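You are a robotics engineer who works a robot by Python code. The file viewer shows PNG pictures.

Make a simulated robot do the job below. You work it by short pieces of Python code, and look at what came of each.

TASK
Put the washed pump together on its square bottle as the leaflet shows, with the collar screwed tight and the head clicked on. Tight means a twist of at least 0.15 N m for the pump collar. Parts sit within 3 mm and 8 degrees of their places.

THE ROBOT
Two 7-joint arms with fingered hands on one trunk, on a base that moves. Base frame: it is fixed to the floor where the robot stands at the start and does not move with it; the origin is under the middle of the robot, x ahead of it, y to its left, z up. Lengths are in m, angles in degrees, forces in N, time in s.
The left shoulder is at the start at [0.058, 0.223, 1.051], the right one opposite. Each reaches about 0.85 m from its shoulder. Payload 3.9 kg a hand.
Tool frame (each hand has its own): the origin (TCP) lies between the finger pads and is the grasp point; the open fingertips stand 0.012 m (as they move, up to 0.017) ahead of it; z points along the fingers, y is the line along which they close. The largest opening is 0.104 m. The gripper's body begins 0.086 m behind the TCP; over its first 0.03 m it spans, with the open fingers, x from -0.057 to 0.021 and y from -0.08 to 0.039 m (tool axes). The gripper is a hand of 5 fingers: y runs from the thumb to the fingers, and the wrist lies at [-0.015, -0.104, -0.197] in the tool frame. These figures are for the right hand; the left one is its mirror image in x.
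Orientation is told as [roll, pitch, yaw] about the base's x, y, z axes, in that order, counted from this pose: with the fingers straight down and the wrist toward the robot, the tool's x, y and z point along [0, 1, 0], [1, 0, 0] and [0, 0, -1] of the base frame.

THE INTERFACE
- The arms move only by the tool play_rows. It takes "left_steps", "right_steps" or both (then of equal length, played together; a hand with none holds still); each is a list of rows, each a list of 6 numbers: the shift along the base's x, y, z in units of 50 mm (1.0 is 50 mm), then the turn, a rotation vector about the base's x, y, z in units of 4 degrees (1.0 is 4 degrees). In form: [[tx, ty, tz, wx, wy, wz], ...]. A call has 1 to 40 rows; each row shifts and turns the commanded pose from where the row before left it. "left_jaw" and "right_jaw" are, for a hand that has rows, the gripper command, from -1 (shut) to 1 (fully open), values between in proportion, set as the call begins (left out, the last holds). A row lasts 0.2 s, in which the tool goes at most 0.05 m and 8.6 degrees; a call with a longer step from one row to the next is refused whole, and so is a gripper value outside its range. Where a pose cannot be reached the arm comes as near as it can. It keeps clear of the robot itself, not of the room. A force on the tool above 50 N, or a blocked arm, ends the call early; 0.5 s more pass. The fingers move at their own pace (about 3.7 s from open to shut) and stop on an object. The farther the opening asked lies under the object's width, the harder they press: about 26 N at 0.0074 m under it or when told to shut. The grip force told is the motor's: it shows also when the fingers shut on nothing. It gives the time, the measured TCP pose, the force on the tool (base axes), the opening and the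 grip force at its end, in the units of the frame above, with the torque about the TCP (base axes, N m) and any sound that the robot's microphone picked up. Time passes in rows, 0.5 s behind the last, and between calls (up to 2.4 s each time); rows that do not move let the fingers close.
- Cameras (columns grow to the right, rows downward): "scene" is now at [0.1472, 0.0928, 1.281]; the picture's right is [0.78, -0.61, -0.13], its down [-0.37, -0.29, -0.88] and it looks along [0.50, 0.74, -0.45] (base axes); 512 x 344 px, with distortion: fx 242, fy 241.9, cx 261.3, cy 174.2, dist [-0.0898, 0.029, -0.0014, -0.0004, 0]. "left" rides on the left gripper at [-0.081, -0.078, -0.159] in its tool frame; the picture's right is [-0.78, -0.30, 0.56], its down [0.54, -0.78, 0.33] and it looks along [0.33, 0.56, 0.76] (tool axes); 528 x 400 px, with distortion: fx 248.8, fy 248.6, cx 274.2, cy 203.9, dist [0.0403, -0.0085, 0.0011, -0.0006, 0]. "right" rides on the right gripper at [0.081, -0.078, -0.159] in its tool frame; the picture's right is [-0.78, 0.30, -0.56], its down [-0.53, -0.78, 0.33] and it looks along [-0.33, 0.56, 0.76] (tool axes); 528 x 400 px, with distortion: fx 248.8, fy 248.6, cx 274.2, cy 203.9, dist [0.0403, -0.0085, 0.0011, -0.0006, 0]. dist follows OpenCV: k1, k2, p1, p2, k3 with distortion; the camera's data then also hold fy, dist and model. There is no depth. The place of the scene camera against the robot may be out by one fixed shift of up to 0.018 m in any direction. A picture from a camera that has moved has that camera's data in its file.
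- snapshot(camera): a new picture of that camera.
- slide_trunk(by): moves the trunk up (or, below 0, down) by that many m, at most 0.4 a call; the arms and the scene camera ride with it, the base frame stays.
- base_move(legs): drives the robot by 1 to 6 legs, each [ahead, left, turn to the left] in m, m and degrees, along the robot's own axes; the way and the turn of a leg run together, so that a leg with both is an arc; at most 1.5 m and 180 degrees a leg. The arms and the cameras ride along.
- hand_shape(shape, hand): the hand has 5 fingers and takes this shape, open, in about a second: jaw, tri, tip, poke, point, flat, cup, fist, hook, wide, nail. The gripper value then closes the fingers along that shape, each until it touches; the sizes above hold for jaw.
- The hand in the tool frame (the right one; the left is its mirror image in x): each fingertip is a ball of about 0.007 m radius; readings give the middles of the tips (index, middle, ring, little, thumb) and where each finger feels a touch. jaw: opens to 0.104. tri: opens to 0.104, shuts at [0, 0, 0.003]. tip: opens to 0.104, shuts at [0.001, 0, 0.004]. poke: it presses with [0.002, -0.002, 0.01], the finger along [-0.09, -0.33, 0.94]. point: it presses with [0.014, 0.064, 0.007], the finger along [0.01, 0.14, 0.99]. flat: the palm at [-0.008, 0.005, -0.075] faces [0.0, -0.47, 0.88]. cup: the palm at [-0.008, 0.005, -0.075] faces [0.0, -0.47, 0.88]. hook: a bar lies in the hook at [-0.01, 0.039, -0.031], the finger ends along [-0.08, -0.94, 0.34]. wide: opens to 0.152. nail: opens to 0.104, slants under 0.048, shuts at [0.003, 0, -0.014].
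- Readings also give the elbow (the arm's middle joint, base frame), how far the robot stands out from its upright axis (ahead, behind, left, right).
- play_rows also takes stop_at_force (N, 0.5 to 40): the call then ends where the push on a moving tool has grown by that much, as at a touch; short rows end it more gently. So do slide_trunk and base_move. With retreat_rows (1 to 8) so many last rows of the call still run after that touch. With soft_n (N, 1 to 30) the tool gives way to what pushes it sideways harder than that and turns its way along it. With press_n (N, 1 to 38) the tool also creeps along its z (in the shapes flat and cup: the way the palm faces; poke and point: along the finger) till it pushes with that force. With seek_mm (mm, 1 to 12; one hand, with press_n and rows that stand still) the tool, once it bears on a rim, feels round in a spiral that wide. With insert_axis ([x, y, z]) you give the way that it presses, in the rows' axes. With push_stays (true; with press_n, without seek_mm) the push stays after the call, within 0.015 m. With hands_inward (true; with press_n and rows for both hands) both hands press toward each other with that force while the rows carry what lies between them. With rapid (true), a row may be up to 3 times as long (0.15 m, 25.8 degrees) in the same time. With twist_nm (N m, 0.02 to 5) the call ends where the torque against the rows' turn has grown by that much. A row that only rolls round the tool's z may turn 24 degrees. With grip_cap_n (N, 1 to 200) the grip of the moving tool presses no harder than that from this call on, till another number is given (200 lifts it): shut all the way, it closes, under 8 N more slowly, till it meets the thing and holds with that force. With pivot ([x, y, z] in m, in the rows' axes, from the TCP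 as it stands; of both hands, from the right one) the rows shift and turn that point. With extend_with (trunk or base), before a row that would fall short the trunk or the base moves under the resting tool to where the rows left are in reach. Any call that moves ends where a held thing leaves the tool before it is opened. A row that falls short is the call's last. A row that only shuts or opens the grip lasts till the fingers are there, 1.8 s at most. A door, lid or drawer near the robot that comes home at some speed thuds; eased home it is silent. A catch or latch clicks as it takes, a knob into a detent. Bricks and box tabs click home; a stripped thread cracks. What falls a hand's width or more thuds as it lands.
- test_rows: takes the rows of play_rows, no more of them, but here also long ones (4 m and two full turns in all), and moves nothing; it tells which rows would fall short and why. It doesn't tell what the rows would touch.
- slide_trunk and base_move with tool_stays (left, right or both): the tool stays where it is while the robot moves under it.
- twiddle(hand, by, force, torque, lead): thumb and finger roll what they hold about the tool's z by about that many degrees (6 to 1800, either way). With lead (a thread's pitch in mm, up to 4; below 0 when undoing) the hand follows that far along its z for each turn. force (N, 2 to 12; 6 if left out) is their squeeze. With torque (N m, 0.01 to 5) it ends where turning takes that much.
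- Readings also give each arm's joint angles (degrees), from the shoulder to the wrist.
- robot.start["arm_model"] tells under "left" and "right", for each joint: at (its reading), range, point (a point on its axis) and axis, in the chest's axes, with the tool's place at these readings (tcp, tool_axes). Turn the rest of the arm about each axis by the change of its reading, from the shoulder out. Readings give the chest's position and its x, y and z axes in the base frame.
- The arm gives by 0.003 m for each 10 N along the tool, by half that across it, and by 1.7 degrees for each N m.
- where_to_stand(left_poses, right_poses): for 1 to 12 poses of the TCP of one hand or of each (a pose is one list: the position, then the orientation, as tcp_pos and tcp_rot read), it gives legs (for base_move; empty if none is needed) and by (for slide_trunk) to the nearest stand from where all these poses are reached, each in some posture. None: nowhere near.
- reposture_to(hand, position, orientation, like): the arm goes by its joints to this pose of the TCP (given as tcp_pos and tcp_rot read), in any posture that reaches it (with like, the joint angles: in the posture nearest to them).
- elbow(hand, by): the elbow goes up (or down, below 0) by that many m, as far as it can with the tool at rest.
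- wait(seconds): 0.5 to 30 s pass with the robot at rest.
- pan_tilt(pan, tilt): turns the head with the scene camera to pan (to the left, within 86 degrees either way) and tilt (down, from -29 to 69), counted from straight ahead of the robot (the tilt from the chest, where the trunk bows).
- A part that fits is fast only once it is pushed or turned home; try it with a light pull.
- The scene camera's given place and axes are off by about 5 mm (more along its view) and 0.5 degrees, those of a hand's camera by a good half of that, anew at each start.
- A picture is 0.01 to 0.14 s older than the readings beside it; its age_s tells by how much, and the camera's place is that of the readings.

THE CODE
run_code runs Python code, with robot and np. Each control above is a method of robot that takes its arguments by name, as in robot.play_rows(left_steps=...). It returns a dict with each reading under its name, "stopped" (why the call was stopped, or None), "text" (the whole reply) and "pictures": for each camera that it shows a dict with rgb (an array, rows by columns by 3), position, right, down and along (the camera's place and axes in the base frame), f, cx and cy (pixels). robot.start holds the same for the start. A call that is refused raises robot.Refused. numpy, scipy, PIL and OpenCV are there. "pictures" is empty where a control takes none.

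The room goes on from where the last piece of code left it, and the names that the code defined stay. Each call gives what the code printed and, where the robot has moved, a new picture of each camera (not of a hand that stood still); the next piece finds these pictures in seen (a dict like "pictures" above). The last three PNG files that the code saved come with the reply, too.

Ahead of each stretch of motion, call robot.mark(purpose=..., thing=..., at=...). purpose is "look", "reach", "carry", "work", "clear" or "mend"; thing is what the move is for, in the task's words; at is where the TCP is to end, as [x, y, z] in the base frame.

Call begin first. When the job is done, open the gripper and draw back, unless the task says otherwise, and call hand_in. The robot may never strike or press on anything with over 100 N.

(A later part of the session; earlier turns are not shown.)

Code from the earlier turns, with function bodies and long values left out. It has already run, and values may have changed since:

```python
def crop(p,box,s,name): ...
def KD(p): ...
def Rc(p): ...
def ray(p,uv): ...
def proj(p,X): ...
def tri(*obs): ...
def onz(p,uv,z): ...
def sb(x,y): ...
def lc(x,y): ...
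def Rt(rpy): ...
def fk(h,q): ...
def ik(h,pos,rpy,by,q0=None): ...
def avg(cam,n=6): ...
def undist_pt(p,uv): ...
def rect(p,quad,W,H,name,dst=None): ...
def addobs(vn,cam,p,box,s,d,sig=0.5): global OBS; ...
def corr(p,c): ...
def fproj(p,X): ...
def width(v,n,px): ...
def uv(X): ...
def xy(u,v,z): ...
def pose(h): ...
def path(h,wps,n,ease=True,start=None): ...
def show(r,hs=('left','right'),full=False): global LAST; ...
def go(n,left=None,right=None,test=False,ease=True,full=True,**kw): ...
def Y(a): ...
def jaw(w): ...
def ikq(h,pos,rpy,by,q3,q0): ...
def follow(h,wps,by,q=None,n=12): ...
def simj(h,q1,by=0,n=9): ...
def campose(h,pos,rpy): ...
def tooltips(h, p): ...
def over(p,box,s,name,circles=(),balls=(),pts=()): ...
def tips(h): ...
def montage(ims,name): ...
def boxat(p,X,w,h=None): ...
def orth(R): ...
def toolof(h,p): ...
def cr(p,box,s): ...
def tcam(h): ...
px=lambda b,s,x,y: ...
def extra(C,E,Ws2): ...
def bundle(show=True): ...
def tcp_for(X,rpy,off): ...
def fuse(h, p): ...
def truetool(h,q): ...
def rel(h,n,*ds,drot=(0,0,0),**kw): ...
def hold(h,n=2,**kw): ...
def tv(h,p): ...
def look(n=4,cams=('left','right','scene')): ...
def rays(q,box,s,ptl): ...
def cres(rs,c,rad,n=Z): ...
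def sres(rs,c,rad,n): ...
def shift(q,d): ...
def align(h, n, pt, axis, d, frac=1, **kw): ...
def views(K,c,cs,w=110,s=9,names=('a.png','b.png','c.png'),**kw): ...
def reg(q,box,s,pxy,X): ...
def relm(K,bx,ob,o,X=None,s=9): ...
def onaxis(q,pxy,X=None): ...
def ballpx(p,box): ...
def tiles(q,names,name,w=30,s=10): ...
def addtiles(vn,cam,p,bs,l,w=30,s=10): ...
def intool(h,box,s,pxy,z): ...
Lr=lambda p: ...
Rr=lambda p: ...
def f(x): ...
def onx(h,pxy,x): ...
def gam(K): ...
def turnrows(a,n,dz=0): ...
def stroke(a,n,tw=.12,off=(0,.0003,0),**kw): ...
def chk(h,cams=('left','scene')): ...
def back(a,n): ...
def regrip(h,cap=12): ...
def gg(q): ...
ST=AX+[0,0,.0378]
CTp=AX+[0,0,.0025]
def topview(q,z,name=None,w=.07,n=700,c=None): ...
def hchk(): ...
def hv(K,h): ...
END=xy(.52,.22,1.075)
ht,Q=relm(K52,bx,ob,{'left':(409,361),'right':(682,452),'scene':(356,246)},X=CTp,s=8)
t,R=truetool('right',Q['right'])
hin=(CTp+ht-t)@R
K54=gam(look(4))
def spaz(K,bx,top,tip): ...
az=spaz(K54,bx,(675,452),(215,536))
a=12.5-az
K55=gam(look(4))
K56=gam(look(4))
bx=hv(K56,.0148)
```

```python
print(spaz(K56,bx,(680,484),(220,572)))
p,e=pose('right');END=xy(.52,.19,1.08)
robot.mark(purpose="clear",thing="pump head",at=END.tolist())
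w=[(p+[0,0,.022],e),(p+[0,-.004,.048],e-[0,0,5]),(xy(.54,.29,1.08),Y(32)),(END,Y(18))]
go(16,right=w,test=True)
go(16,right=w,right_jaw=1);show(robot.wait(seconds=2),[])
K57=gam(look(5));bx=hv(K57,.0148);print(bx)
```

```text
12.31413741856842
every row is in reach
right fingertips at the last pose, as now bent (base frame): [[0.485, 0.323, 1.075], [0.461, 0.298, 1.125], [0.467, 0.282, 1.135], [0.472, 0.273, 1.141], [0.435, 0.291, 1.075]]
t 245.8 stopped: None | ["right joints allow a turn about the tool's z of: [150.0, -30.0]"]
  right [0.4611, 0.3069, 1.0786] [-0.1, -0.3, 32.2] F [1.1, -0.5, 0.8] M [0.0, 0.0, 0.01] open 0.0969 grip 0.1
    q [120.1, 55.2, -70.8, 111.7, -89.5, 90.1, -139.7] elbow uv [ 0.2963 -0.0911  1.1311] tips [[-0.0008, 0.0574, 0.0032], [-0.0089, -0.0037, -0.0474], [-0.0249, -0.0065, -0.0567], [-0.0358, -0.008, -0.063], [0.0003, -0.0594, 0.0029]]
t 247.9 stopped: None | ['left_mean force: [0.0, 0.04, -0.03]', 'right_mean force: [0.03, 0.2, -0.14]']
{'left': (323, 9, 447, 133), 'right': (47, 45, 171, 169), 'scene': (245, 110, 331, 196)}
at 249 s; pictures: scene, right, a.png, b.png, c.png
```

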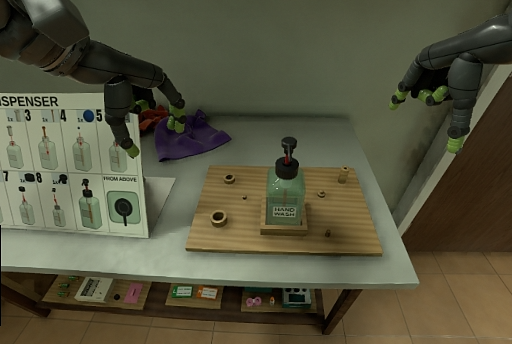

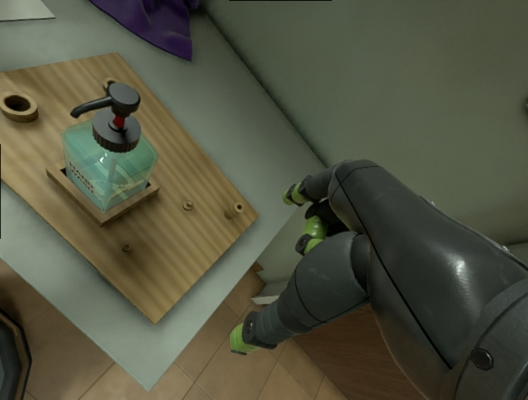

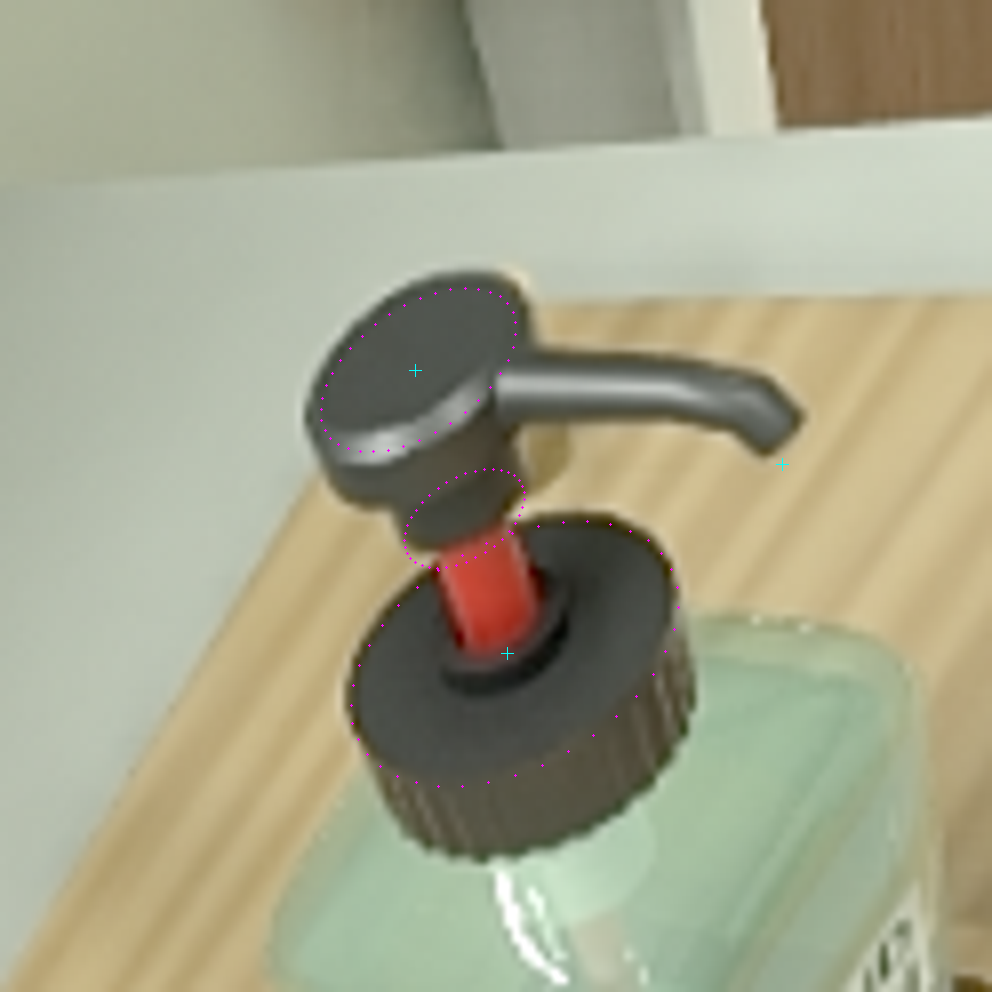

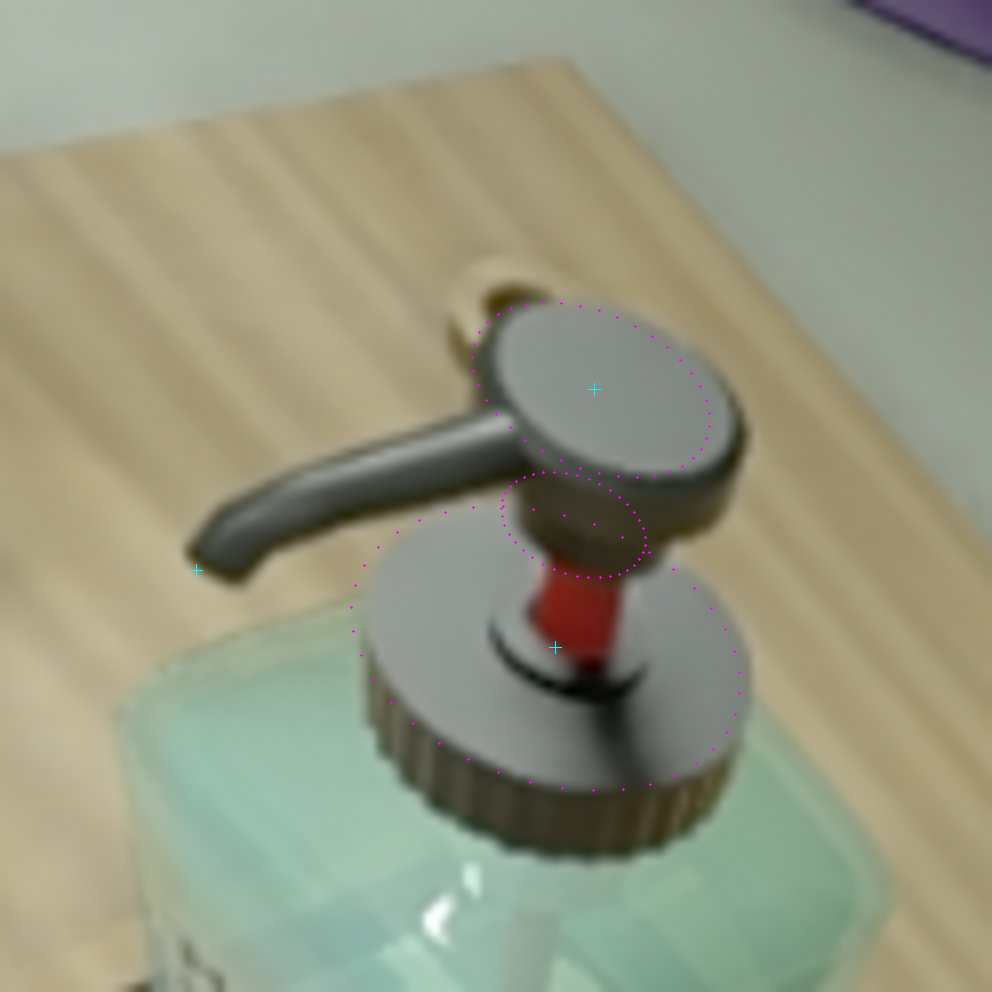

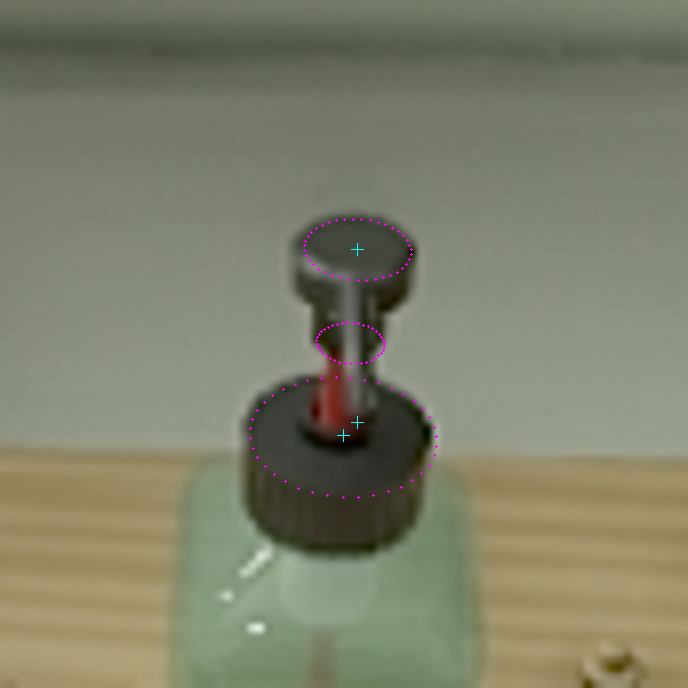

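Request:
hand_in()

```text
Handed in.
```

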